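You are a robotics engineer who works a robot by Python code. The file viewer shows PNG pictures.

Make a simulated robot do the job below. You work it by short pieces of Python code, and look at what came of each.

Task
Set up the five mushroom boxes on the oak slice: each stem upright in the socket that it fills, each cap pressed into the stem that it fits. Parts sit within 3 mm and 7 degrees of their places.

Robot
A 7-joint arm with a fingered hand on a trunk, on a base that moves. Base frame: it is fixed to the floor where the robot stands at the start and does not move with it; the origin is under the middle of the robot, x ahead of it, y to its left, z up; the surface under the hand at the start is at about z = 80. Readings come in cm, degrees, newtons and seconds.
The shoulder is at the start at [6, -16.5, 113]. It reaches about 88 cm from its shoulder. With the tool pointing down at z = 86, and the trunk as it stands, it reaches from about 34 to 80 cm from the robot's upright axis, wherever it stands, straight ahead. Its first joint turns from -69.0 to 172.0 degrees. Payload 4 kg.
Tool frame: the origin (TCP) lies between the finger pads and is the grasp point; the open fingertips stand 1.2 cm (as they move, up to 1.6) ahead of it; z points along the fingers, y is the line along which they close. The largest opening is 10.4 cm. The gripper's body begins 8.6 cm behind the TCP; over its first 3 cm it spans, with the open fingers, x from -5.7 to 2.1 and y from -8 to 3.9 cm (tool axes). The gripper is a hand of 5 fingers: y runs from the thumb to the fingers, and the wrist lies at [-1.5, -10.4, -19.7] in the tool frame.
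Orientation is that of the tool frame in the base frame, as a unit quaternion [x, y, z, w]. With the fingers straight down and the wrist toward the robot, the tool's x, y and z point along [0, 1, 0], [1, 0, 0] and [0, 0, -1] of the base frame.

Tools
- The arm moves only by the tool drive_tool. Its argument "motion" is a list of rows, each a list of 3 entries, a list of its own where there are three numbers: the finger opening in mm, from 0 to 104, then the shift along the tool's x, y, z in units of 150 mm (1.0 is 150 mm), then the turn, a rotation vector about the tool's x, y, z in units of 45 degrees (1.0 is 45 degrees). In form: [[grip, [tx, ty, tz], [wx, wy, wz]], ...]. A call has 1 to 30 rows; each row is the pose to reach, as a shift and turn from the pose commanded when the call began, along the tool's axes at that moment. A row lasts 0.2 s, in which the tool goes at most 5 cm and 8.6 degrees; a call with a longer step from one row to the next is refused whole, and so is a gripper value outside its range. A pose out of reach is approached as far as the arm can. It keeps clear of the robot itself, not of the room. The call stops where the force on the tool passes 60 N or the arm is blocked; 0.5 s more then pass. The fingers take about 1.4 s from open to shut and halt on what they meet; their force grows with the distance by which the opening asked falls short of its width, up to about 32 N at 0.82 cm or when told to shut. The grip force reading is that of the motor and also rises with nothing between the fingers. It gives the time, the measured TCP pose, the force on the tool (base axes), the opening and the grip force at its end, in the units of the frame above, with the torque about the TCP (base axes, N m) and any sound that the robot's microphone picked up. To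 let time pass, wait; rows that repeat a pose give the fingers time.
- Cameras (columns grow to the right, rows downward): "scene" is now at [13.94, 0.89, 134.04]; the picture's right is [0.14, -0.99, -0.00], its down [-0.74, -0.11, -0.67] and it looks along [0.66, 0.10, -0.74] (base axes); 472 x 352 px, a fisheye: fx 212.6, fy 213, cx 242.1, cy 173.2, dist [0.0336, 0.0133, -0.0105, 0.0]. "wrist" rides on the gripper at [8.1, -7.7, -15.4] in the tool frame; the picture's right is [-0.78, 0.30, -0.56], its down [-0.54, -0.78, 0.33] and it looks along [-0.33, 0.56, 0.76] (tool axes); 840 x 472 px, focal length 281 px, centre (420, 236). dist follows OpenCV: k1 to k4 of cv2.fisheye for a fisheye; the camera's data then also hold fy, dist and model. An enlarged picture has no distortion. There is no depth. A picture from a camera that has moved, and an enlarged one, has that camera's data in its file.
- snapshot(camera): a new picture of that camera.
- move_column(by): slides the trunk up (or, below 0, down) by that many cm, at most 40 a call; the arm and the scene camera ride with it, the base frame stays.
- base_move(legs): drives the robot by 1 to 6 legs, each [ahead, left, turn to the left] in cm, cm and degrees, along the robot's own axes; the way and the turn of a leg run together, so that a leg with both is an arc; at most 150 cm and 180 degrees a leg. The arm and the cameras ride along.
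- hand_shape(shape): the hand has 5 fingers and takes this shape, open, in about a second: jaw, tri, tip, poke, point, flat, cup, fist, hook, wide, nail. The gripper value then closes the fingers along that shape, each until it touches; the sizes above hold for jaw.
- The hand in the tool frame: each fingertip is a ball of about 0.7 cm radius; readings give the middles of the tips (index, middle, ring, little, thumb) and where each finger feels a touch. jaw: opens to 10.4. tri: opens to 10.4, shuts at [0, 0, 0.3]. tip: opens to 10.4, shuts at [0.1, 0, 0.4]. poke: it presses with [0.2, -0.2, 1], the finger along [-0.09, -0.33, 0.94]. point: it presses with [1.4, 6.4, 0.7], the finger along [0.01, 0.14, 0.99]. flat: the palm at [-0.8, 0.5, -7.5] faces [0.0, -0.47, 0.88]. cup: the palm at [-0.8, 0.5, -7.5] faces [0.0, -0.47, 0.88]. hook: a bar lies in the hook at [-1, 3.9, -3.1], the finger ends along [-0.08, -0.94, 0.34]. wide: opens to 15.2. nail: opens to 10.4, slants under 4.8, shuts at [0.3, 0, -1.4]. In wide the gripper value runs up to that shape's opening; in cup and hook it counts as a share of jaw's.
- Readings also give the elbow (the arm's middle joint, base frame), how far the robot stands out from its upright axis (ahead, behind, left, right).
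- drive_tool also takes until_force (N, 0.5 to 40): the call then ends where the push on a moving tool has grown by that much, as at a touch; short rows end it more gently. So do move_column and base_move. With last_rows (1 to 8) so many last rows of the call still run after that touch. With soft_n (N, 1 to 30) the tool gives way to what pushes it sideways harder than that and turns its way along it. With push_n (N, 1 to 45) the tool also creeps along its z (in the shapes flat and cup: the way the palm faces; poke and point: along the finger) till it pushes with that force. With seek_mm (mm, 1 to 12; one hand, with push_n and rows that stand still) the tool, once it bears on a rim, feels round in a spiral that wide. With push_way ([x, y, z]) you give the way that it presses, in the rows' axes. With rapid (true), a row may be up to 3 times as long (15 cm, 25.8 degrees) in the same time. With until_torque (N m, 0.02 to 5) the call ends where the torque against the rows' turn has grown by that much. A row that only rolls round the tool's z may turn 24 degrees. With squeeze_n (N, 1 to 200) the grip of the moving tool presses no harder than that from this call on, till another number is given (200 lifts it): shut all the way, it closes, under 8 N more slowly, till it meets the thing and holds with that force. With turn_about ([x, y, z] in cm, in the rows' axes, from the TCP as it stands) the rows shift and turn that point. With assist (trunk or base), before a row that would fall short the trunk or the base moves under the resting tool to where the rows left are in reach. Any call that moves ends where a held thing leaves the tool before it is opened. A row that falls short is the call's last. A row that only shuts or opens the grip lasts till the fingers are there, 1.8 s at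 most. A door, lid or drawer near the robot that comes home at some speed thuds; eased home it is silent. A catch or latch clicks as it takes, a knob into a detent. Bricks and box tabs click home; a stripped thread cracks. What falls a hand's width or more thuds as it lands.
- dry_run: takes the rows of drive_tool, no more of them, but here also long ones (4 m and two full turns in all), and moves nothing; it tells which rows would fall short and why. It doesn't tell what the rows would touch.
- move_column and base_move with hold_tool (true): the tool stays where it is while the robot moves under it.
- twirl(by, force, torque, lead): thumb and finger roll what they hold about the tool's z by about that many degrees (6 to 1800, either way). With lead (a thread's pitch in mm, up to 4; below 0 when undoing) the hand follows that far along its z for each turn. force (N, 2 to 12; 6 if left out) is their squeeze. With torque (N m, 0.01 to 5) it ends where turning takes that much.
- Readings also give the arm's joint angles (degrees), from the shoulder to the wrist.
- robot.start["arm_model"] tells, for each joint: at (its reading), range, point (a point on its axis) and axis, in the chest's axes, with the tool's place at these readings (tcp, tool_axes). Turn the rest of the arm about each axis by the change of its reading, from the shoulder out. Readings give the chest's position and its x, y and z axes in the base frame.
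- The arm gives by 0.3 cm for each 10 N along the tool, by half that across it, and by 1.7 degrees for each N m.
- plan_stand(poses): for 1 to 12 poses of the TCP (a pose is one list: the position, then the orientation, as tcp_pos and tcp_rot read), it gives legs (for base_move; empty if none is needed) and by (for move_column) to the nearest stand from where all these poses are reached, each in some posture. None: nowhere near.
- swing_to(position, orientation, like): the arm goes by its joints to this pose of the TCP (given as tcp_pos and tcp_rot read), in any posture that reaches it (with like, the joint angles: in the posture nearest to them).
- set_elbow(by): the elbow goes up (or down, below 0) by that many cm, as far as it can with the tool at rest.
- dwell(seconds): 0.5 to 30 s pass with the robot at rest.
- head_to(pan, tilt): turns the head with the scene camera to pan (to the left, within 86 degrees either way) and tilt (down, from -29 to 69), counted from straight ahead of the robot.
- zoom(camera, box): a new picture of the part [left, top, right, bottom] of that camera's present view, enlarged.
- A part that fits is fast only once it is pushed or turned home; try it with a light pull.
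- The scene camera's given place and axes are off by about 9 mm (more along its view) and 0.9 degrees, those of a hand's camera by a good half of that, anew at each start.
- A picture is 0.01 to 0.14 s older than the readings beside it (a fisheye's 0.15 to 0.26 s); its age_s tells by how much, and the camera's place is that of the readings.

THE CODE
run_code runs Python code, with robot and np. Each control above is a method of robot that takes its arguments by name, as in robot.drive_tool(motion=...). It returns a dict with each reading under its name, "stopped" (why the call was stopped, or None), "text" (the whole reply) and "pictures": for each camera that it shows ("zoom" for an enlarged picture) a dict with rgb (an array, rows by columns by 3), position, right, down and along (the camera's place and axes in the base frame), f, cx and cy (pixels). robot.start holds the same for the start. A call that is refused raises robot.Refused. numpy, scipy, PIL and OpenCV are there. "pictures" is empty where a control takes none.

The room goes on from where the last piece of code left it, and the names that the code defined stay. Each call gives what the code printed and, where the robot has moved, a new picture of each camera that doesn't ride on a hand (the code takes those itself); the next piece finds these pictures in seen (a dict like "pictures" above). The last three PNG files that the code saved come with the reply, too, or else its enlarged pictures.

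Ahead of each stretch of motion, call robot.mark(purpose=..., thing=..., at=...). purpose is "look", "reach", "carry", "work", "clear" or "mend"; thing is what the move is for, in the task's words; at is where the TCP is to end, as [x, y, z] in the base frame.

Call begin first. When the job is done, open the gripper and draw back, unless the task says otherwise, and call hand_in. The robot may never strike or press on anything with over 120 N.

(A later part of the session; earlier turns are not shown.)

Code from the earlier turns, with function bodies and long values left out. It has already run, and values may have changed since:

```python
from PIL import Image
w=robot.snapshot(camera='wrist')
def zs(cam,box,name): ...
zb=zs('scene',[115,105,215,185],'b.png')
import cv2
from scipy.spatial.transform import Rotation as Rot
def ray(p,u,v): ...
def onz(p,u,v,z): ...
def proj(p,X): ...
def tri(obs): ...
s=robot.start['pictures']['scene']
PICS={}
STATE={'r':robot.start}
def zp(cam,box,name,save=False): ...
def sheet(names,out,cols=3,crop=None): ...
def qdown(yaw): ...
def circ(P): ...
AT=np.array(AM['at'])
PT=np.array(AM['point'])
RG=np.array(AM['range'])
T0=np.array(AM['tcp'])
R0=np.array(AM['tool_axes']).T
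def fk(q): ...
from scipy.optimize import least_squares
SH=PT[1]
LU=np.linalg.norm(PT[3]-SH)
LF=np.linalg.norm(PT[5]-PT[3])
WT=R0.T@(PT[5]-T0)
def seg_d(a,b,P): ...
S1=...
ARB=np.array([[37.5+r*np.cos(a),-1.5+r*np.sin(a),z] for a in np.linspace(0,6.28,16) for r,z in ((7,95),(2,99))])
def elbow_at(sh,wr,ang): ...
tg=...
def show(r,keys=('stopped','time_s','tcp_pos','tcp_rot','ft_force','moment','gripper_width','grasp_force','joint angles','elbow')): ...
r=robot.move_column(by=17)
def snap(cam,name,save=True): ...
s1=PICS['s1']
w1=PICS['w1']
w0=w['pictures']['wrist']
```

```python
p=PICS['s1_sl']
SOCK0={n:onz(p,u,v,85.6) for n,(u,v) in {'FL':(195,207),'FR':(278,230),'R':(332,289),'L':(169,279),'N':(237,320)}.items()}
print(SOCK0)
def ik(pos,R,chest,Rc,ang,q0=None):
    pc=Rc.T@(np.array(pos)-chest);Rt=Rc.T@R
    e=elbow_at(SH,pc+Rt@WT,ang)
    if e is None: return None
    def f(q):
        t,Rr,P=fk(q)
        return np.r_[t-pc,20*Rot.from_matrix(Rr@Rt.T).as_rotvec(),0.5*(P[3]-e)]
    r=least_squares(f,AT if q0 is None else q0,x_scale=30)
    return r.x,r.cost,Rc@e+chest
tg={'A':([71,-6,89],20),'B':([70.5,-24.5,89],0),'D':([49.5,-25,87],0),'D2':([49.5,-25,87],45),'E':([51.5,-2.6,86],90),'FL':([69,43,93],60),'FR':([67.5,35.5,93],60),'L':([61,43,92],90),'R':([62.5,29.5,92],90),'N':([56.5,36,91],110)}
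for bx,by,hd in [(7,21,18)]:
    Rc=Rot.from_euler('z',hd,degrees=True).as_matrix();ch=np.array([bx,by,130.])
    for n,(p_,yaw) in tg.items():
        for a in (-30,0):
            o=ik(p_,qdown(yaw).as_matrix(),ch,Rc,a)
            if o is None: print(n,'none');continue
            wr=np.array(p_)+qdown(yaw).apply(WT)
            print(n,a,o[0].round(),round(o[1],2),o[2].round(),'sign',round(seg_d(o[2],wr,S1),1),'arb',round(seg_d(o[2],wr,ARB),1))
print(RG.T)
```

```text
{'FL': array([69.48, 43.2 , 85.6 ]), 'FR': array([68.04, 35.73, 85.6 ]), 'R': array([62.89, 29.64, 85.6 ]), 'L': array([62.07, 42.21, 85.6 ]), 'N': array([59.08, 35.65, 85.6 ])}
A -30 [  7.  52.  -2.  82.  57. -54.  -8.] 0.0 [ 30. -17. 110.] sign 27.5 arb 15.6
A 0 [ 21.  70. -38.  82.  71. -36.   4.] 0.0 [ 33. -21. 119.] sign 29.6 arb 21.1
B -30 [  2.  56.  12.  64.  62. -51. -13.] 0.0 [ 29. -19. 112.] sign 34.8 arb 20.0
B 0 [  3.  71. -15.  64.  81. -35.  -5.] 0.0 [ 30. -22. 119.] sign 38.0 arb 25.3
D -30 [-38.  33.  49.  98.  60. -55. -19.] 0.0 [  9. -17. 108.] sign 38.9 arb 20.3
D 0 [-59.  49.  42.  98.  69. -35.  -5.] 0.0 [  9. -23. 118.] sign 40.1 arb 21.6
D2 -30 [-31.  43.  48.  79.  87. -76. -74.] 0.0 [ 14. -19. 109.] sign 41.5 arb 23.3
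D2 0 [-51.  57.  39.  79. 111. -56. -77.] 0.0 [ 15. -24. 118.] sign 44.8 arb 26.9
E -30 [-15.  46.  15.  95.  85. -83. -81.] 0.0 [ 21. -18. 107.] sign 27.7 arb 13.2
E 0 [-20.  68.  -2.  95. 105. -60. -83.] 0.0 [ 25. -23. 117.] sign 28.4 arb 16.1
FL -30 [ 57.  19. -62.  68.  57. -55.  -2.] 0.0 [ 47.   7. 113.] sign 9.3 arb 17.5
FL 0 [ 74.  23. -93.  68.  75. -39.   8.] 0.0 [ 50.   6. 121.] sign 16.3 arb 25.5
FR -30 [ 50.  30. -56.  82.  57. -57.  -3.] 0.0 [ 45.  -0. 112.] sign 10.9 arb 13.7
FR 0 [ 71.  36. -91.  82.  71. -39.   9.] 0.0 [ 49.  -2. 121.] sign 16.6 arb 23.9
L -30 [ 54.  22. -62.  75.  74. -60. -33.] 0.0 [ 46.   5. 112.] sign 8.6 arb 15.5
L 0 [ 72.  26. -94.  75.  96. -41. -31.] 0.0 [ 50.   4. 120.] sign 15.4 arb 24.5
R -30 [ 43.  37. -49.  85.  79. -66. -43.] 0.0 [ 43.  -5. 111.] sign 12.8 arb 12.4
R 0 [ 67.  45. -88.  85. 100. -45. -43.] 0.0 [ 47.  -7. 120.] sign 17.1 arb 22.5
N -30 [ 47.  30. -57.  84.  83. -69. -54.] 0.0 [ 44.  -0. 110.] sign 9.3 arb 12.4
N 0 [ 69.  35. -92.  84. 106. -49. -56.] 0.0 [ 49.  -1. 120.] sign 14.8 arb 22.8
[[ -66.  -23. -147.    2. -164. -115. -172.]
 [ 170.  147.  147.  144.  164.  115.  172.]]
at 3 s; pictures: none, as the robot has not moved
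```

```python
robot.mark(purpose='reach',thing='stand between the mushroom parts and the oak slice',at=[55.5,19.0,118.1])
r=robot.base_move(legs=[[8.5,20,18]])
STATE['r']=r
print(r['text'])
snap('scene','s2',False);snap('wrist','w2')
print({k:v for k,v in PICS['s2'].items() if k!='rgb'})
```

```text
time_s: 4.9
tcp_pos: [55.11, 18.62, 118.38]
tcp_rot: [0.59, 0.807, -0.001, -0.002]
ft_force: [-0.2, 0.8, 0.5]
moment: [0.0, 0.02, -0.03]
gripper_width: 10.33
grasp_force: 0.2
shape: jaw
fingertips: [[0.6, 5.81, 0.28], [-1.14, 5.88, 0.36], [-2.74, 5.9, 0.05], [-4.28, 5.74, -1.86], [0.06, -5.9, 0.22]]
joint angles: [54.9, 47.5, -29.4, 130.4, 54.7, -111.0, 51.4]
elbow: [42.72, -10.21, 117.48]
trunk travel left (down, up): [-79.5, 11.5]
robot x, y, heading: [5.4, 20.48, 17.8]
stands out: [54.6, 24.0, 24.0, 49.0]
chest position: [5.69, 20.48, 129.95]
chest axes: [[0.9526, 0.3043, -0.0022], [-0.3043, 0.9526, 0.0027], [0.0029, -0.0019, 1.0]]
head pan, tilt: [8.3, 47.9]
{'position': array([ 18.3 ,  25.64, 151.  ]), 'right': array([ 0.44, -0.9 , -0.  ]), 'down': array([-0.67, -0.32, -0.67]), 'along': array([ 0.6 ,  0.3 , -0.74]), 'f': 212.6, 'cx': 242.1, 'cy': 173.2, 'fy': 213.0, 'dist': array([ 0.03,  0.01, -0.01,  0.  ]), 'model': 'fisheye', 'age_s': 0.198, 'cam': 'scene', 'tcp_pos': [55.11, 18.62, 118.38], 'tcp_rot': [0.59, 0.807, -0.001, -0.002], 'chest position': [5.69, 20.48, 129.95], 'chest axes': [[0.9526, 0.3043, -0.0022], [-0.3043, 0.9526, 0.0027], [0.0029, -0.0019, 1.0]], 'head pan, tilt': [8.3, 47.9], 'robot x, y, heading': [5.4, 20.48, 17.8]}
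at 5 s; pictures: scene, w2.png
```

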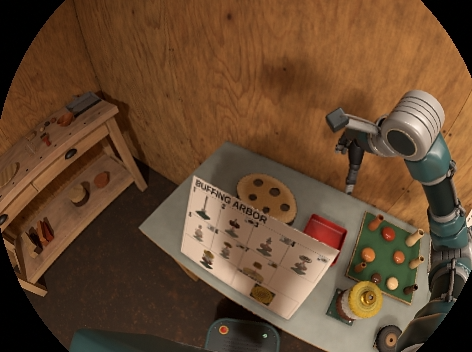

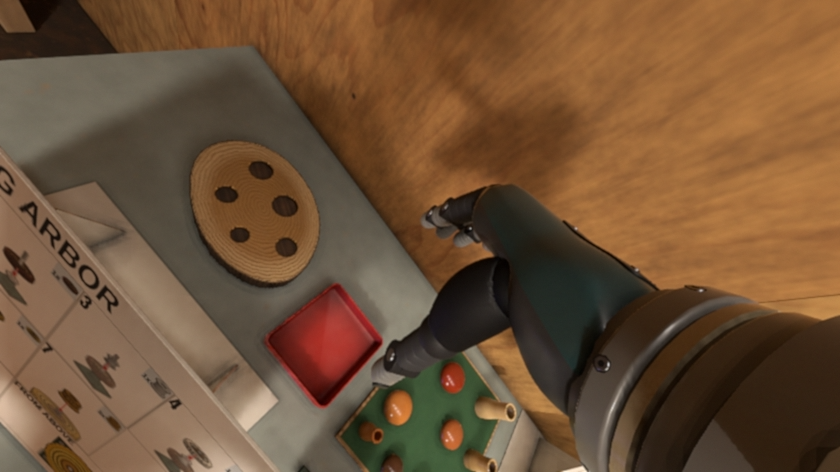

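```python
zp('wrist',[190,140,330,219],'w2_s1');zp('wrist',[190,185,330,264],'w2_s2')
zp('wrist',[345,355,485,434],'w2_a');zp('wrist',[400,385,540,464],'w2_b')
sheet(['w2_s1','w2_s2','w2_a','w2_b'],'b.png',2)
zp('scene',[228,160,306,238],'s2_sl');zp('scene',[345,205,423,283],'s2_a');zp('scene',[350,235,428,313],'s2_b');zp('scene',[370,215,440,285],'s2_c')
sheet(['s2_sl','s2_a','s2_b','s2_c'],'a.png',2)
```

```text
at 5 s; pictures: b.png, a.png
```

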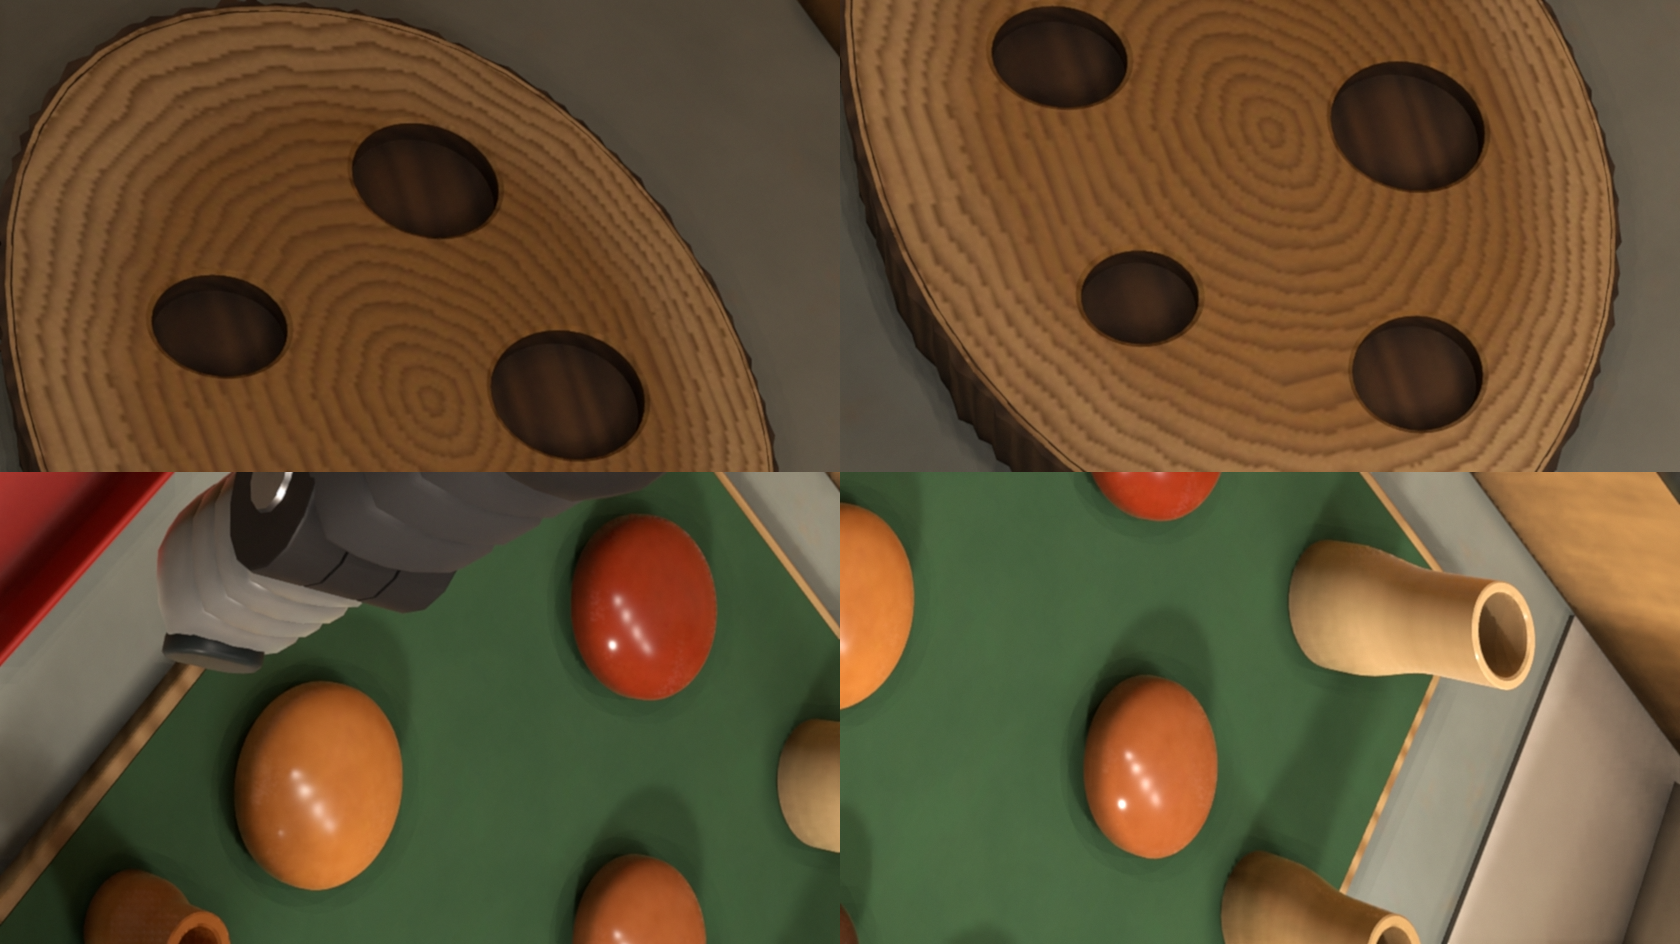

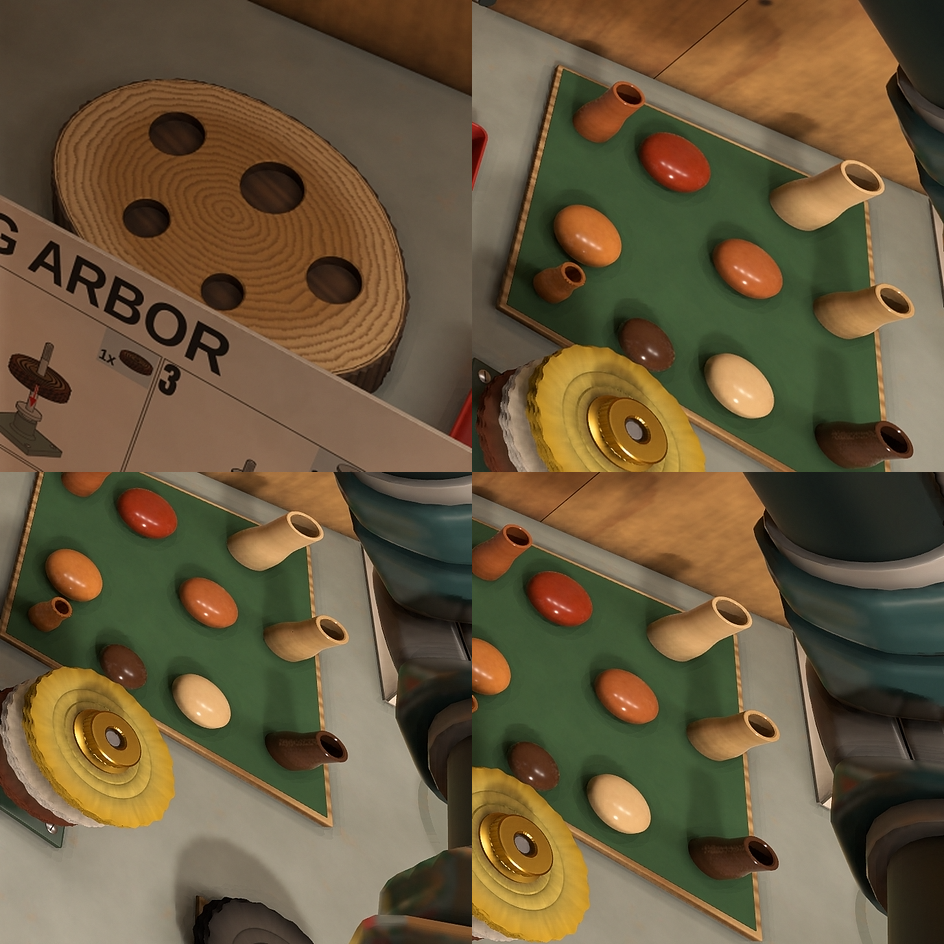

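```python
def addp(name,p,cam,st):
    z=dict(p);z['cam']=cam
    for k in ('tcp_pos','tcp_rot','chest position','chest axes','head pan, tilt','robot x, y, heading'): z[k]=st.get(k)
    PICS[name]=z
addp('s0_sl',zb,'scene',robot.start);addp('s0',s,'scene',robot.start);addp('w0',w0,'wrist',robot.start)
OBS=[('w0_a','A',424,149),('w0_b','E',277,252),('w0_e','D',366,310),('w0_f','C',584,230),('w1_a','A',369,122),('w1_b','E',265,281),('w1_c','B',556,91),('w1_c','C',470,380),('w1_d','D',577,297),('w2_b','B',663,164),
('s0_a','A',204,107),('s0_a','E',120,424),('s0_d','D',305,234),('s1_m','A',119,50),('s1_m','B',380,77),('s1_m','C',418,210),('s1_m','D',413,366),('s1_m','E',56,294),
('s2_a','A',156,95),('s2_a','B',391,177),('s2_a','C',421,301),('s2_a','D',422,440),('s2_a','E',100,275),
('s1_sl','FL',195,207),('s1_sl','FR',278,230),('s1_sl','R',332,289),('s1_sl','L',169,279),('s0_sl','FL',212,226),('s0_sl','FR',283,243),
('s2_sl','FL',177,134),('s2_sl','FR',272,188),('s2_sl','R',333,280),('s2_sl','L',146,218),('s2_sl','N',222,292),('w1_sl','FR',160,137),('w1_sl2','R',257,96),
('w2_s1','FL',425,181),('w2_s1','L',219,326),('w2_s1','FR',567,395),('w2_s2','N',300,298),('w2_s2','R',577,373),
('w0_a','m1',331,124),('w1_a','m1',323,54),('s0_a','m1',133,134),('s1_m','m1',72,49),('s2_a','m1',90,69),('w1_b','m2',46,368),('s2_a','m2',36,305),('w1_c','m3',613,173),('s1_m','m3',427,119),('w1_d','m4',537,454),('s0_d','m4',334,369),('s2_b','m4',326,342),
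('s0_c','arb',99,279),('s1_m','arb',35,427),('s2_a','arb',166,429)]
CAL={'wrist':np.zeros(6),'scene':np.zeros(6)}
def camfix(p,c=None,dv=None):
    c=CAL[p['cam']] if c is None else c
    M=np.stack([p['right'],p['down'],p['along']],1).astype(float)
    U,_,Vt=np.linalg.svd(M);M=U@Vt
    pos=np.array(p['position'])+M@c[:3]
    M2=M@Rot.from_rotvec(np.radians(c[3:])).as_matrix()
    if dv is not None:
        pos=pos+dv[:3];M2=Rot.from_rotvec(np.radians(dv[3:])).as_matrix()@M2
    q=dict(p);q['position']=pos;q['right'],q['down'],q['along']=M2.T
    return q
def vkey(n): return n.split('_')[0]
def bundle(OBS,sv=(0.05,0.05)):
    names=sorted({o[1] for o in OBS});views=sorted({vkey(o[0]) for o in OBS})
    X0=np.array([tri([(PICS[o[0]],o[2],o[3]) for o in OBS if o[1]==n])[0] for n in names])
    def un(x):
        return {'wrist':x[:6],'scene':x[6:12]},dict(zip(views,x[12:12+6*len(views)].reshape(-1,6))),dict(zip(names,x[12+6*len(views):].reshape(-1,3)))
    def f(x):
        c,dv,X=un(x);res=[];cache={}
        for pn,n,u,v in OBS:
            if pn not in cache: cache[pn]=camfix(PICS[pn],c[PICS[pn]['cam']],dv[vkey(pn)])
            res+=list((proj(cache[pn],X[n])[0]-[u,v])/1.0)
        res+=list(c['wrist']/[.3,.3,.3,.3,.3,.3])+list(c['scene']/[.5,.5,.8,.5,.5,.5])
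        for k in views: res+=list(dv[k]/np.r_[[sv[0]]*3,[sv[1]]*3])
        return np.array(res)
    r=least_squares(f,np.r_[np.zeros(12+6*len(views)),X0.ravel()])
    cov=np.linalg.inv(r.jac.T@r.jac)
    return un(r.x),un(np.sqrt(np.diag(cov))),r.fun[:2*len(OBS)].reshape(-1,2)
(c,dv,X),(sc,sdv,sX),res=bundle(OBS)
print(c,sc);print(dv)
for n in X: print(n,X[n],sX[n])
print(np.sqrt((res**2).mean()),[(OBS[i][:2],res[i]) for i in np.argsort(-np.abs(res).max(1))[:5]])
```

```text
{'wrist': array([-0.07, -0.03, -0.35, -0.34,  0.09, -0.07]), 'scene': array([ 0.7 ,  0.31,  1.5 , -0.94, -0.71, -0.24])} {'wrist': array([0.25, 0.25, 0.27, 0.15, 0.17, 0.13]), 'scene': array([0.22, 0.27, 0.25, 0.15, 0.16, 0.13])}
{'s0': array([ 0.  ,  0.  , -0.01, -0.01,  0.02,  0.04]), 's1': array([ 0.01,  0.01,  0.03,  0.03, -0.02, -0.01]), 's2': array([-0.01, -0.02, -0.03, -0.03,  0.01, -0.03]), 'w0': array([ 0.03, -0.03, -0.02, -0.02,  0.  ,  0.01]), 'w1': array([-0.05,  0.03, -0.01,  0.01,  0.03,  0.01]), 'w2': array([ 0.01,  0.01,  0.03,  0.01, -0.03, -0.03])}
A [70.61 -5.5  87.53] [0.32 0.32 0.31]
B [ 69.89 -23.79  88.61] [0.34 0.33 0.33]
C [ 60.17 -25.74  86.61] [0.32 0.32 0.33]
D [ 49.12 -24.23  85.9 ] [0.29 0.29 0.32]
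E [51.31 -2.5  85.  ] [0.28 0.28 0.31]
FL [68.83 43.61 83.49] [0.36 0.32 0.38]
FR [67.41 36.1  83.54] [0.34 0.31 0.33]
L [61.52 42.6  83.49] [0.34 0.3  0.38]
N [58.61 36.04 83.42] [0.32 0.29 0.4 ]
R [62.47 30.1  83.5 ] [0.32 0.29 0.32]
arb [37.35 -1.51 96.78] [0.25 0.24 0.31]
m1 [77.13 -2.38 79.93] [0.35 0.34 0.34]
m2 [48.11  0.7  80.54] [0.28 0.27 0.35]
m3 [ 74.62 -30.66  78.99] [0.58 0.44 0.74]
m4 [ 45.21 -27.    80.3 ] [0.29 0.29 0.34]
0.5992860606303549 [(('s2_b', 'm4'), array([-0.04,  2.27])), (('s2_a', 'arb'), array([-1.46,  1.81])), (('s0_a', 'A'), array([-0.28,  1.65])), (('s1_sl', 'R'), array([-1.47, -0.71])), (('s2_a', 'E'), array([ 0.58, -1.31]))]
at 5 s; pictures: none, as the robot has not moved
```

```python
from scipy.ndimage import map_coordinates,gaussian_filter
from PIL import ImageDraw
def img_f(p,sig=0.8):
    k='_f%.1f'%sig
    if k not in p: p[k]=np.stack([gaussian_filter(np.sqrt(p['rgb'][...,i].astype(float))*16,sig) for i in range(3)],2)
    return p[k]
def edge_search(p,uv,nrm,k,sign=0,step=0.25):
    I=img_f(p);t=np.arange(-k,k+1e-6,step)
    P=uv[:,None,:]+t[None,:,None]*nrm[:,None,:]
    V=np.stack([map_coordinates(I[...,i],[P[...,1],P[...,0]],order=1,mode='nearest') for i in range(3)],2)
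    G=np.gradient(V,step,axis=1);G=gaussian_filter(G,(0,2,0))
    g=np.linalg.norm(G,axis=2) if sign==0 else sign*G.sum(2)/1.7
    j=g.argmax(1);H,W=I.shape[:2]
    e=uv+t[j][:,None]*nrm
    ok=(j>1)&(j<len(t)-2)&(e[:,0]>2)&(e[:,0]<W-3)&(e[:,1]>2)&(e[:,1]<H-3)
    return e,g.max(1),ok
def circle_pts(X,r,n=72):
    a=np.linspace(0,2*np.pi,n,endpoint=False);return np.c_[X[0]+r*np.cos(a),X[1]+r*np.sin(a),np.full(n,X[2])]
def back(p,uv,z):
    d=((uv[:,0]-p['cx'])/p['f'])[:,None]*p['right']+((uv[:,1]-p['cy'])/p['f'])[:,None]*p['down']+p['along']
    return p['position']+d*((z-p['position'][2])/d[:,2])[:,None]
def fit_circle(p,X,r,k=(6,3,2),sign=0,gmin=2.5,n=90,mask=None):
    X=np.array(X,float)
    for kk in k:
        uv=proj(p,circle_pts(X,r,n));tn=np.roll(uv,-1,0)-np.roll(uv,1,0);nr=np.c_[tn[:,1],-tn[:,0]];nr/=np.linalg.norm(nr,axis=1)[:,None]
        if ((uv-uv.mean(0))*nr).sum()<0: nr=-nr
        e,g,ok=edge_search(p,uv,nr,kk,sign);ok&=g>gmin
        if mask is not None: ok&=mask(e)
        if ok.sum()<8: return None
        B=back(p,e[ok],X[2]);sc_=np.linalg.norm(X-p['position'])/p['f']
        rr=least_squares(lambda x:(np.hypot(B[:,0]-x[0],B[:,1]-x[1])-x[2])/sc_,[X[0],X[1],r],loss='cauchy',f_scale=0.5)
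        X[:2]=rr.x[:2];r=rr.x[2]
    good=np.abs(rr.fun)<1.0
    return X,r,e[ok][good],float(np.std(rr.fun[good]))
def draw(p,curves=(),pts=(),scale=1):
    im=Image.fromarray(p['rgb']).resize((p['rgb'].shape[1]*scale,p['rgb'].shape[0]*scale),Image.BICUBIC);d=ImageDraw.Draw(im)
    for cv in curves:
        uv=(proj(p,cv)+0.5)*scale-0.5
        for u,v in uv: d.point((u,v),fill=(0,255,255))
    for uv in pts:
        for u,v in (np.array(uv)+0.5)*scale-0.5: d.point((u,v),fill=(255,0,255))
    return np.array(im)
CAL.update(c);DV=dv
def P(n): 
    img_f(PICS[n]);return camfix(PICS[n],None,DV.get(vkey(n)))
r0={'FL':2.05,'FR':2.25,'R':1.9,'L':1.75,'N':1.55}
EDG=[]
for n in r0:
    for pn in ['w2_s1','w2_s2','w1_sl','w1_sl2','s1_sl','s2_sl','s0_sl']:
        p=P(pn);uv=proj(p,X[n])[0]
        if not(30<uv[0]<p['rgb'].shape[1]-30 and 30<uv[1]<440):continue
        if pn[0]=='s' and (n=='N' or (pn=='s0_sl' and n in 'RL')):continue
        o=fit_circle(p,X[n],r0[n],k=(10,4,2) if pn[0]=='w' else (5,3,2),sign=1)
        if o: print(n,pn,o[0],'D=%.2f'%(2*o[1]),len(o[2]),round(o[3],2));EDG.append((pn,n,o[2]))
ro={'A':1.45,'B':1.65,'C':1.35,'D':1.2,'E':1.1}
for n in ro:
    for pn in [o[0] for o in OBS if o[1]==n]:
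        p=P(pn)
        o=fit_circle(p,X[n],ro[n]-0.3,k=(4,3,2) if pn[0]=='w' else (3,2,2),sign=1)
        if o: print(n,pn,o[0],'Din=%.2f'%(2*o[1]),len(o[2]),round(o[3],2));EDG.append((pn,n,o[2]))
sheet([draw(P(pn),pts=[e[2] for e in EDG if e[0]==pn]) for pn in ['w2_s1','w2_s2','w0_a','w0_b','w1_c','w0_e']],'b.png',2)
```

```text
FL w2_s1 [68.88 43.62 83.49] D=3.86 86 0.29
FL s1_sl [68.91 43.67 83.49] D=3.88 90 0.19
FL s2_sl [68.89 43.69 83.49] D=3.88 90 0.2
FL s0_sl [68.9  43.68 83.49] D=3.86 82 0.27
FR w2_s1 [67.47 36.1  83.54] D=4.25 81 0.28
FR w2_s2 [67.47 36.1  83.54] D=4.26 78 0.28
FR w1_sl [67.47 36.09 83.54] D=4.26 88 0.19
FR s1_sl [67.46 36.11 83.54] D=4.27 90 0.2
FR s2_sl [67.46 36.16 83.54] D=4.28 90 0.2
FR s0_sl [67.44 36.1  83.54] D=4.27 63 0.19
R w2_s2 [62.52 30.1  83.5 ] D=3.45 81 0.13
R w1_sl [62.49 30.09 83.5 ] D=3.50 46 0.11
R w1_sl2 [62.51 30.09 83.5 ] D=3.48 90 0.2
R s1_sl [62.51 30.1  83.5 ] D=3.49 90 0.18
R s2_sl [62.51 30.14 83.5 ] D=3.48 90 0.17
L w2_s1 [61.56 42.59 83.49] D=3.06 77 0.21
L w2_s2 [61.56 42.59 83.49] D=3.07 76 0.28
L s1_sl [61.56 42.63 83.49] D=3.09 90 0.21
L s2_sl [61.55 42.64 83.49] D=3.09 90 0.2
N w2_s2 [58.6  36.05 83.42] D=2.73 66 0.4
A w0_a [70.58 -5.5  87.53] Din=2.18 90 0.31
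A w1_a [70.61 -5.5  87.53] Din=2.19 90 0.12
A s0_a [70.69 -5.5  87.53] Din=2.20 90 0.27
A s1_m [70.64 -5.5  87.53] Din=2.22 90 0.2
A s2_a [70.67 -5.51 87.53] Din=2.21 90 0.15
B w1_c [ 69.87 -23.77  88.61] Din=2.49 90 0.19
B w2_b [ 69.94 -23.73  88.61] Din=2.48 90 0.34
B s1_m [ 69.87 -23.79  88.61] Din=2.52 90 0.13
B s2_a [ 69.92 -23.8   88.61] Din=2.51 90 0.09
C w0_f [ 60.17 -25.73  86.61] Din=1.89 90 0.29
C w1_c [ 60.19 -25.74  86.61] Din=1.89 90 0.12
C s1_m [ 60.17 -25.75  86.61] Din=1.92 90 0.12
C s2_a [ 60.21 -25.77  86.61] Din=1.91 90 0.07
D w0_e [ 49.15 -24.29  85.9 ] Din=1.72 58 0.4
D w1_d [ 49.14 -24.22  85.9 ] Din=1.60 87 0.28
D s0_d [ 49.13 -24.24  85.9 ] Din=1.60 90 0.18
D s1_m [ 49.08 -24.22  85.9 ] Din=1.61 90 0.16
D s2_a [ 49.12 -24.22  85.9 ] Din=1.60 89 0.13
E w0_b [51.34 -2.5  85.  ] Din=1.47 73 0.12
E w1_b [51.37 -2.52 85.  ] Din=1.39 59 0.33
E s0_a [51.34 -2.52 85.  ] Din=1.31 90 0.22
E s1_m [51.3  -2.51 85.  ] Din=1.32 90 0.18
E s2_a [51.33 -2.52 85.  ] Din=1.32 90 0.11
at 5 s; pictures: b.png
```

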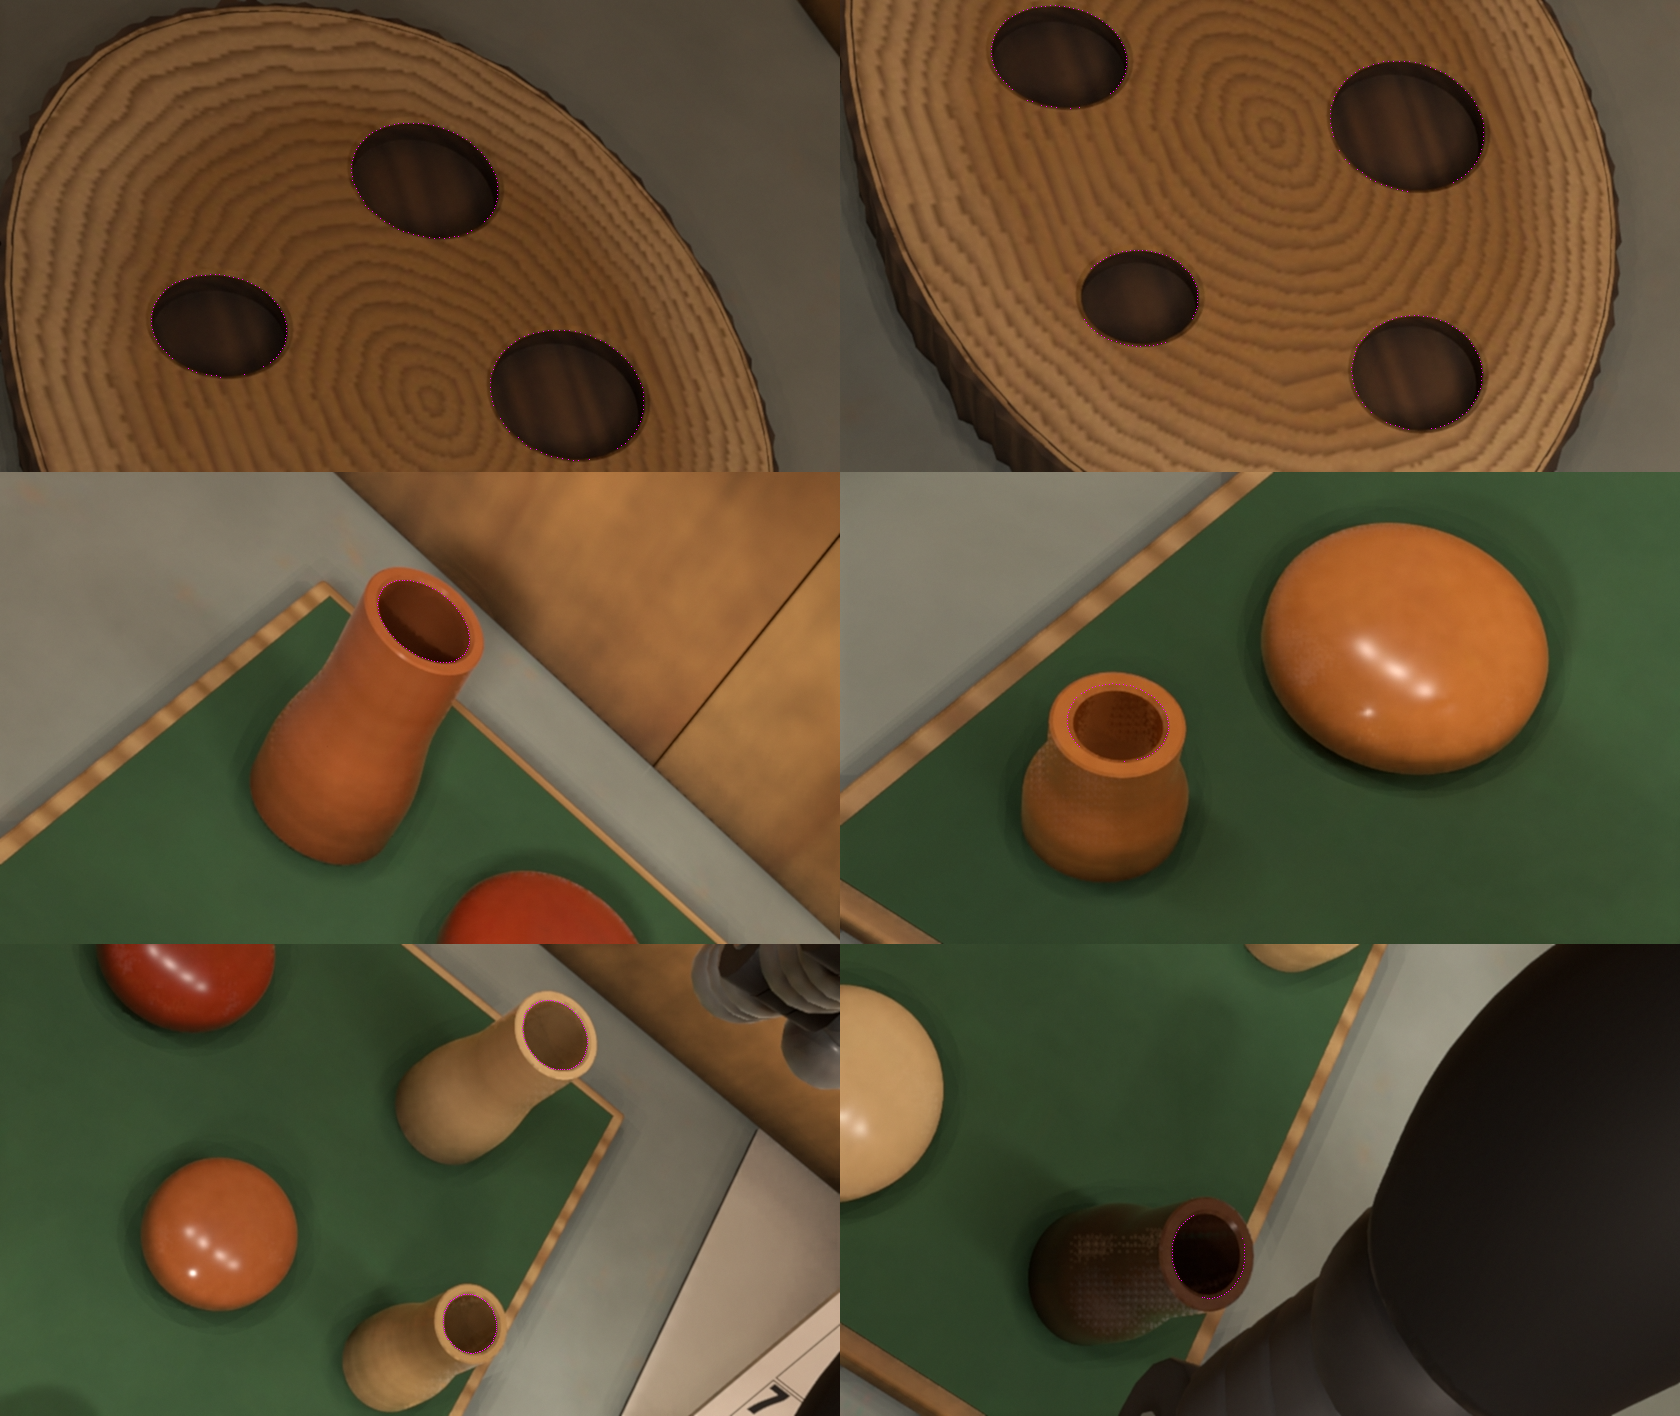

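```python
import matplotlib
matplotlib.use('Agg')
import matplotlib.pyplot as plt
from scipy import ndimage as ni
def sil(p,seed,maxr=200):
    I=img_f(p,0.8);g=(I[...,0]-I[...,1])/(I[...,0]+I[...,1]+1e-6)
    m=g>-0.01
    m=ni.binary_opening(m,iterations=2)
    lab,_=ni.label(m);l=lab[int(seed[1]),int(seed[0])]
    if l==0:return None
    M=ni.binary_fill_holes(lab==l)
    cs,_=cv2.findContours(M.astype(np.uint8),cv2.RETR_EXTERNAL,cv2.CHAIN_APPROX_NONE)
    c=max(cs,key=len)[:,0].astype(float)
    cs_=np.stack([ni.gaussian_filter1d(c[:,i],3,mode='wrap') for i in range(2)],1)
    tn=np.roll(cs_,-2,0)-np.roll(cs_,2,0);nr=np.c_[tn[:,1],-tn[:,0]];nr/=np.linalg.norm(nr,axis=1)[:,None]+1e-9
    if ((cs_-cs_.mean(0))*nr).sum()<0: nr=-nr
    e,gm,ok=edge_search(p,cs_,nr,2.5)
    out=cs_+4*nr;go=map_coordinates(g,[out[:,1],out[:,0]],order=1,mode='nearest')
    ok&=(go<-0.04)&(np.linalg.norm(e-seed,axis=1)<maxr)
    return e[ok]
def rays(p,uv):
    d=((uv[:,0]-p['cx'])/p['f'])[:,None]*p['right']+((uv[:,1]-p['cy'])/p['f'])[:,None]*p['down']+p['along']
    return np.tile(p['position'],(len(d),1)),d/np.linalg.norm(d,axis=1)[:,None]
CAP0={'red':(68.9,-12.4),'orL':(57.2,-5),'orS':(60.4,-17.9),'brown':(49.6,-9.8),'cream':(49.7,-16.5)}
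MATV=['w0_a','w0_b','w0_c','w0_d','w0_f','w1_a','w1_b','w1_c','w1_d','w2_a','w2_b','s0_a','s0_b','s0_c','s0_d','s1_m','s2_a','s2_b']
def rdist(O,D,xy,zs):
    t=(zs[None,:]-O[:,2:3])/D[:,2:3]
    return np.hypot(O[:,0:1]+t*D[:,0:1]-xy[0],O[:,1:2]+t*D[:,1:2]-xy[1])
CAPS={};CE={}
for n,xy in CAP0.items():
    Os=[];Ds=[];used=[]
    for pn in MATV:
        p=P(pn);uv=proj(p,[*xy,82.2])[0]
        if not(20<uv[0]<p['rgb'].shape[1]-20 and 20<uv[1]<450):continue
        e=sil(p,uv,3.6*p['f']/((np.r_[xy,82]-p['position'])@p['along'])*1.3)
        if e is None or len(e)<50:continue
        O,D=rays(p,e[::2]);Os.append(O);Ds.append(D);used.append(pn);CE[(n,pn)]=e
    O=np.vstack(Os);D=np.vstack(Ds)
    th=np.linspace(-np.pi/2,np.pi/2,60)
    def f(x):
        zz=x[2]+np.where(th>0,x[4],x[5])*np.sin(th);rr=x[3]*np.cos(th)
        return (rdist(O,D,x[:2],zz)-rr).min(1)
    rr=least_squares(f,[*xy,81.7,2.5,1.5,0.6],loss='cauchy',f_scale=0.03)
    CAPS[n]=rr.x;print(n,rr.x,'D=%.2f'%(2*rr.x[3]),'top %.2f'%(rr.x[2]+rr.x[4]),'res %.3f'%np.median(np.abs(rr.fun)),used)
fig,ax=plt.subplots(1,5,figsize=(15,6))
PROF={}
for i,n in enumerate('BACDE'):
    zs_=np.linspace(79.5,X[n][2],80)
    for pn in MATV:
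        p=P(pn);uv=proj(p,[X[n][0],X[n][1],81.5])[0]
        if not(20<uv[0]<p['rgb'].shape[1]-20 and 20<uv[1]<450):continue
        e=sil(p,uv)
        if e is None or len(e)<50:continue
        O,D=rays(p,e);R_=np.sort(rdist(O,D,X[n],zs_),0)[6];ax[i].plot(2*R_,zs_,lw=.7,label=pn)
    ax[i].set_xlim(1.5,5.5);ax[i].grid();ax[i].set_title(n);ax[i].legend(fontsize=6)
plt.tight_layout();plt.savefig('a.png',dpi=90)
```

```text
Traceback (most recent call last):
  File "code15", line 1, in <module>
    import matplotlib
ModuleNotFoundError: No module named 'matplotlib'
at 5 s; pictures: none, as the robot has not moved
```

```python
from scipy import ndimage as ni
def sil(p,seed,maxr=200):
    I=img_f(p,0.8);g=(I[...,0]-I[...,1])/(I[...,0]+I[...,1]+1e-6)
    m=g>-0.01
    m=ni.binary_opening(m,iterations=2)
    lab,_=ni.label(m);l=lab[int(seed[1]),int(seed[0])]
    if l==0:return None
    M=ni.binary_fill_holes(lab==l)
    cs,_=cv2.findContours(M.astype(np.uint8),cv2.RETR_EXTERNAL,cv2.CHAIN_APPROX_NONE)
    c=max(cs,key=len)[:,0].astype(float)
    cs_=np.stack([ni.gaussian_filter1d(c[:,i],3,mode='wrap') for i in range(2)],1)
    tn=np.roll(cs_,-2,0)-np.roll(cs_,2,0);nr=np.c_[tn[:,1],-tn[:,0]];nr/=np.linalg.norm(nr,axis=1)[:,None]+1e-9
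    if ((cs_-cs_.mean(0))*nr).sum()<0: nr=-nr
    e,gm,ok=edge_search(p,cs_,nr,2.5)
    out=cs_+4*nr;go=map_coordinates(g,[out[:,1],out[:,0]],order=1,mode='nearest')
    ok&=(go<-0.04)&(np.linalg.norm(e-seed,axis=1)<maxr)
    return e[ok]
def rays(p,uv):
    d=((uv[:,0]-p['cx'])/p['f'])[:,None]*p['right']+((uv[:,1]-p['cy'])/p['f'])[:,None]*p['down']+p['along']
    return np.tile(p['position'],(len(d),1)),d/np.linalg.norm(d,axis=1)[:,None]
CAP0={'red':(68.9,-12.4),'orL':(57.2,-5),'orS':(60.4,-17.9),'brown':(49.6,-9.8),'cream':(49.7,-16.5)}
MATV=['w0_a','w0_b','w0_c','w0_d','w0_f','w1_a','w1_b','w1_c','w1_d','w2_a','w2_b','s0_a','s0_b','s0_c','s0_d','s1_m','s2_a','s2_b']
def rdist(O,D,xy,zs):
    t=(zs[None,:]-O[:,2:3])/D[:,2:3]
    return np.hypot(O[:,0:1]+t*D[:,0:1]-xy[0],O[:,1:2]+t*D[:,1:2]-xy[1])
CAPS={};CE={}
for n,xy in CAP0.items():
    Os=[];Ds=[];used=[]
    for pn in MATV:
        p=P(pn);uv=proj(p,[*xy,82.2])[0]
        if not(20<uv[0]<p['rgb'].shape[1]-20 and 20<uv[1]<450):continue
        e=sil(p,uv,3.6*p['f']/((np.r_[xy,82]-p['position'])@p['along'])*1.3)
        if e is None or len(e)<50:continue
        O,D=rays(p,e[::2]);Os.append(O);Ds.append(D);used.append(pn);CE[(n,pn)]=e
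    O=np.vstack(Os);D=np.vstack(Ds)
    th=np.linspace(-np.pi/2,np.pi/2,60)
    def f(x):
        zz=x[2]+np.where(th>0,x[4],x[5])*np.sin(th);rr=x[3]*np.cos(th)
        return (rdist(O,D,x[:2],zz)-rr).min(1)
    rr=least_squares(f,[*xy,81.7,2.5,1.5,0.6],loss='cauchy',f_scale=0.03)
    CAPS[n]=rr.x;print(n,rr.x,'D=%.2f'%(2*rr.x[3]),'top %.2f'%(rr.x[2]+rr.x[4]),'res %.3f'%np.median(np.abs(rr.fun)),used)
PROF={}
for i,n in enumerate('BACDE'):
    zs_=np.arange(80,X[n][2],0.5);al=[]
    for pn in MATV:
        p=P(pn);uv=proj(p,[X[n][0],X[n][1],81.5])[0]
        if not(20<uv[0]<p['rgb'].shape[1]-20 and 20<uv[1]<450):continue
        e=sil(p,uv)
        if e is None or len(e)<50:continue
        O,D=rays(p,e);al.append(2*np.sort(rdist(O,D,X[n],zs_),0)[6])
    PROF[n]=(zs_,np.median(al,0));print(n,len(al),np.median(al,0))
```

```text
red [ 69.17 -12.62  81.42   3.05   2.18   1.36] D=6.11 top 83.60 res 0.022 ['w1_a', 'w2_a', 's0_a', 's0_b', 's1_m', 's2_a', 's2_b']
orL [57.33 -5.   81.54  2.79  1.96  1.97] D=5.57 top 83.50 res 0.017 ['w0_b', 'w1_b', 'w2_a', 's0_a', 's0_c', 's1_m', 's2_a', 's2_b']
orS [ 60.71 -18.31  81.47   2.55   1.9    1.31] D=5.10 top 83.37 res 0.020 ['w0_c', 'w0_f', 'w1_c', 'w2_b', 's0_a', 's0_b', 's0_c', 's0_d', 's1_m', 's2_a', 's2_b']
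brown [49.69 -9.92 81.57  2.    1.61  1.73] D=4.00 top 83.18 res 0.021 ['w0_d', 'w1_d', 's0_c', 's1_m', 's2_a', 's2_b']
cream [ 49.83 -16.81  81.53   2.29   1.79   1.45] D=4.58 top 83.32 res 0.014 ['w0_d', 'w1_d', 's0_c', 's0_d', 's1_m', 's2_a', 's2_b']
B 7 [3.49 4.19 4.22 4.21 4.19 4.09 3.94 3.75 3.58 3.52 3.4  3.31 3.4  3.78
 4.21 4.85 5.61 6.46]
A 5 [3.3  3.77 3.79 3.78 3.75 3.66 3.48 3.27 3.08 2.97 2.93 2.91 2.93 2.99
 3.2  3.5 ]
C 9 [2.56 3.4  3.42 3.42 3.39 3.3  3.12 2.89 2.75 2.67 2.65 2.69 2.76 2.66]
D 5 [2.25 2.96 2.97 2.95 2.92 2.79 2.57 2.41 2.31 2.29 2.29 2.29]
E 6 [2.31 2.59 2.62 2.62 2.56 2.39 2.2  2.08 2.02 1.99 1.96]
at 5 s; pictures: none, as the robot has not moved
```

```python
addp('s0',s,'scene',robot.start)
Ps=lambda n: camfix(PICS[n],None,DV.get(vkey(n)))
print('sign TR',tri([(Ps('s0'),200,151),(Ps('s1'),211,201),(Ps('s2'),340,252)]),'TL',tri([(Ps('s0'),70,130),(Ps('s1'),96,170),(Ps('s2'),193,176)]))
print('sign2 BL',tri([(Ps('s0'),366,190),(Ps('s1'),347,215),(Ps('w1'),402,309)]),'TL',onz(Ps('s0'),388,102,106),onz(Ps('w0'),612,172,106),tri([(Ps('s0'),388,102),(Ps('w0'),612,172)]))
print('wheel',[onz(Ps('w1'),u,v,94.5) for u,v in [(38,366),(130,292),(195,335),(110,404)]])
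def pose(r=None):
    r=r or STATE['r'];return np.array(r['tcp_pos'],float),Rot.from_quat(r['tcp_rot'])
def yaw_of(R): y=R.as_matrix()[:,1];return np.degrees(np.arctan2(y[1],y[0]))
from scipy.interpolate import PchipInterpolator,CubicSpline
def path(wps,grip,vmax=4.2,wmax=7.6,ramp=2,grip0=None,gspan=(0,1),rnd=0.0):
    """wps: list of (pos,Rot or None); corners rounded by rnd cm; returns rows and poses"""
    p0,R0_=pose()
    Pp=[p0]+[np.array(w_[0],float) for w_ in wps];Rr=[R0_]
    for w_ in wps: Rr.append(w_[1] if w_[1] is not None else Rr[-1])
    V=[np.degrees((R0_.inv()*R).as_rotvec()) for R in Rr]
    Y=np.c_[np.array(Pp),np.array(V)]
    seg=[max(np.linalg.norm(Y[i+1,:3]-Y[i,:3])/vmax,np.linalg.norm(Y[i+1,3:]-Y[i,3:])/wmax,1e-4) for i in range(len(Y)-1)]
    S=np.r_[0,np.cumsum(seg)];ss=np.linspace(0,S[-1],600)
    Yd=np.stack([np.interp(ss,S,Y[:,j]) for j in range(6)],1)
    if rnd>0 and len(wps)>1:
        k=max(1,int(rnd/vmax/(ss[1]-ss[0])));k=min(k,280)
        pad=np.vstack([2*Yd[0]-Yd[k:0:-1],Yd,2*Yd[-1]-Yd[-2:-k-2:-1]])
        Yd=np.stack([np.convolve(pad[:,j],np.ones(2*k+1)/(2*k+1),'valid') for j in range(6)],1)
        d=np.diff(Yd,axis=0);ss=np.r_[0,np.cumsum(np.maximum(np.linalg.norm(d[:,:3],axis=1)/vmax,np.linalg.norm(d[:,3:],axis=1)/wmax)+1e-9)]
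    L=ss[-1];n=1
    while True:
        v=np.minimum(1,np.minimum(np.arange(1,n+1),np.arange(n,0,-1))/(ramp+1.0))
        if v.sum()>=L:break
        n+=1
    sr=np.cumsum(v)/v.sum()*L
    Yr=np.stack([np.interp(sr,ss,Yd[:,j]) for j in range(6)],1)
    rows=[];poses=[]
    for i,y in enumerate(Yr):
        g=grip if grip0 is None else grip0+(grip-grip0)*np.clip(((i+1)/n-gspan[0])/(gspan[1]-gspan[0]),0,1)
        rows.append([float(g),[float(a) for a in R0_.inv().apply(y[:3]-p0)/15],[float(a) for a in y[3:]/45]])
        poses.append((y[:3],R0_*Rot.from_rotvec(np.radians(y[3:]))))
    return rows,poses
def drive(rows,quiet=False,**kw):
    r=robot.drive_tool(motion=rows,**kw);STATE['r']=r
    if not quiet:
        show(r);print('   yaw %.1f'%yaw_of(pose()[1]),{k:v for k,v in r.items() if k not in KNOWN})
    return r
KNOWN=set(robot.start.keys())
robot.mark(purpose='reach',thing='smallest stem',at=[51.3,-2.5,84.0])
r=robot.hand_shape(shape='tri');STATE['r']=r;print(r['text'])
snap('wrist','w3')
```

```text
sign TR (array([ 42.04,  12.79, 106.09]), [0.08494269143219267, 0.19222053106521603, 0.11368504215277113]) TL (array([ 46.86,  54.66, 105.55]), [0.055041650623367105, 0.3014105316340744, 0.292637525497555])
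sign2 BL (array([ 59.36, -34.83,  79.56]), [0.16957846885491093, 0.3008276106365244, 0.1566853293581951]) TL [ 73.1  -35.73 106.  ] [ 72.37 -35.43 106.  ] (array([ 72.98, -35.78, 105.92]), [0.14291578480812608, 0.14291578480811395])
wheel [array([34.09,  2.28, 94.5 ]), array([41.62,  1.22, 94.5 ]), array([40.26, -5.95, 94.5 ]), array([33.04, -3.81, 94.5 ])]
time_s: 5.8
tcp_pos: [55.1, 18.64, 118.38]
tcp_rot: [0.59, 0.807, -0.001, -0.002]
ft_force: [-0.2, 0.2, 0.3]
moment: [0.0, 0.03, -0.01]
gripper_width: 10.23
grasp_force: 0.0
shape: tri
fingertips: [[0.79, 5.82, 0.19], [-0.87, 5.9, 0.42], [-2.56, -0.68, -5.27], [-3.6, -0.83, -5.52], [0.06, -5.9, 0.22]]
joint angles: [55.0, 47.4, -29.5, 130.4, 54.6, -111.0, 51.4]
elbow: [42.72, -10.21, 117.48]
trunk travel left (down, up): [-79.5, 11.5]
robot x, y, heading: [5.4, 20.49, 17.8]
stands out: [54.6, 24.0, 24.0, 49.0]
chest position: [5.68, 20.48, 129.95]
chest axes: [[0.9526, 0.3042, -0.0021], [-0.3042, 0.9526, 0.0028], [0.0029, -0.002, 1.0]]
head pan, tilt: [8.3, 47.9]
at 6 s; pictures: scene, w3.png
```

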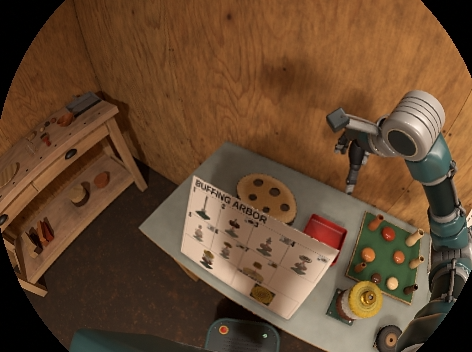

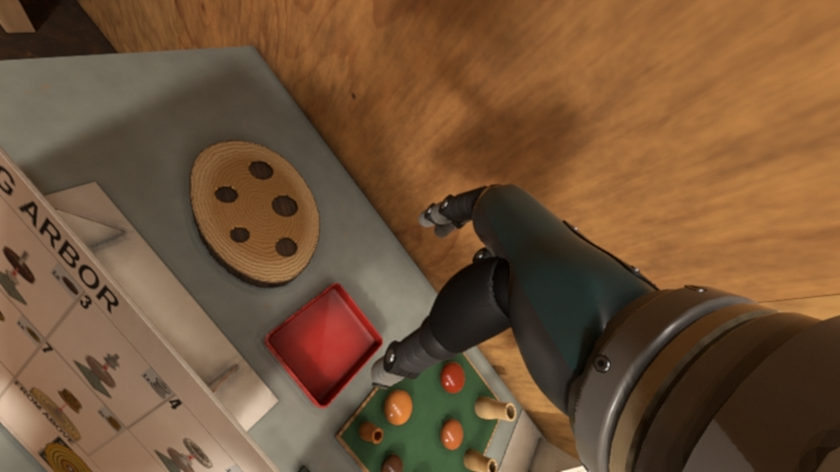

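```python
rows,ps=path([([52,-1,102],qdown(88)),([51.3,-2.5,91.5],qdown(95))],45,grip0=104,rnd=4)
print(len(rows));print(robot.dry_run(motion=rows)['text'])
robot.mark(purpose='reach',thing='smallest stem',at=[51.3,-2.5,84.0])
r=drive(rows);print(r['fingertips'],r['chest position'])
snap('wrist','w4')
```

```text
14
every row is in reach
fingertips at the last pose, as now bent (base frame): [[50.0, 3.3, 91.2], [51.7, 3.5, 91.1], [53.9, -2.9, 96.7], [55.0, -3.0, 97.0], [51.9, -8.3, 91.3]]
stopped=None | time_s=9.1 | tcp_pos=[51.56, -2.3, 91.7] | tcp_rot=[-0.042, 0.999, 0.001, 0.0] | ft_force=[0.1, -0.1, -0.7] | moment=[0.01, 0.0, 0.01] | gripper_width=4.47 | grasp_force=0.0 | joint angles=[15.0, 86.5, -44.1, 98.8, 124.2, -52.6, -88.4] | elbow=[28.6, -25.28, 126.72]
   yaw 94.8 {"joints allow a turn about the tool's z of": [40.0, -130.0]}
[[0.81, 2.86, 0.4], [-0.88, 3.08, 0.41], [-2.5, -0.7, -5.5], [-3.58, -0.82, -6.2], [0.02, -2.96, 0.28]] [5.53, 20.14, 129.9]
at 9 s; pictures: scene, w4.png
```

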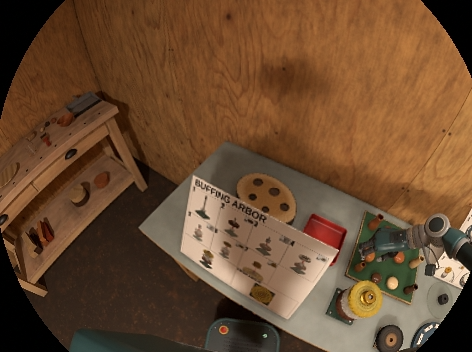

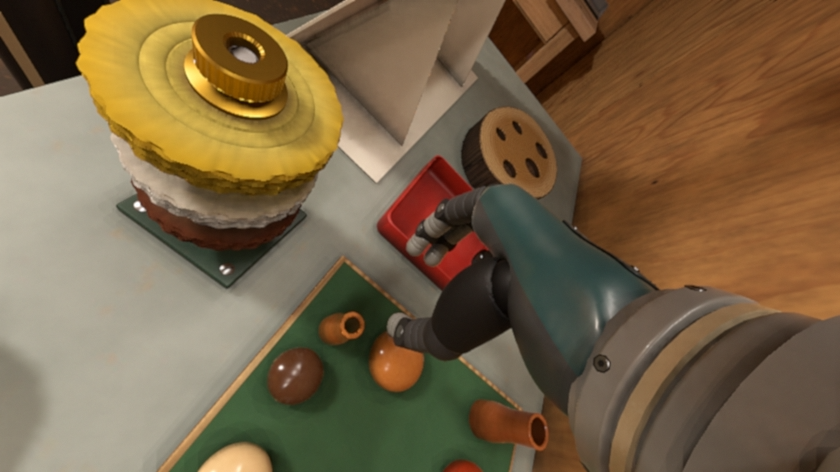

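```python
def zat(cam,X,name,base,hw=None):
    p=camfix(PICS[base]);uv=proj(p,X)[0]
    if cam=='wrist':
        hw=hw or 70;hh=hw*472/840;W,H=840,472
    else:
        hw=hw or 39;hh=hw;W,H=472,352
    u=np.clip(uv[0],hw,W-hw);v=np.clip(uv[1],hh,H-hh)
    return zp(cam,[u-hw,v-hh,u+hw,v+hh],name)
zat('wrist',X['E'],'w4_E','w4');zat('wrist',X['A'],'w4_A','w4');zat('wrist',[64,38,83.5],'w4_sl','w4');zat('wrist',X['m2'],'w4_m','w4');zat('wrist',X['arb'],'w4_arb','w4')
zp('scene',[350,205,450,305],'s4_h')
def ov(pn,names=None):
    p=P(pn);cv=[circle_pts(X[n],RAD[n],60) for n in (names or RAD) if (X[n]-p['position'])@p['along']>3]
    return draw(p,cv)
RAD={'FL':1.935,'FR':2.135,'R':1.74,'L':1.54,'N':1.34,'A':1.1,'B':1.25,'C':.95,'D':.8,'E':.65}
sheet([ov('w4_E'),ov('w4_A'),ov('w4_sl'),'w4_m','w4_arb','s4_h'],'b.png',2)
```

```text
at 9 s; pictures: b.png
```

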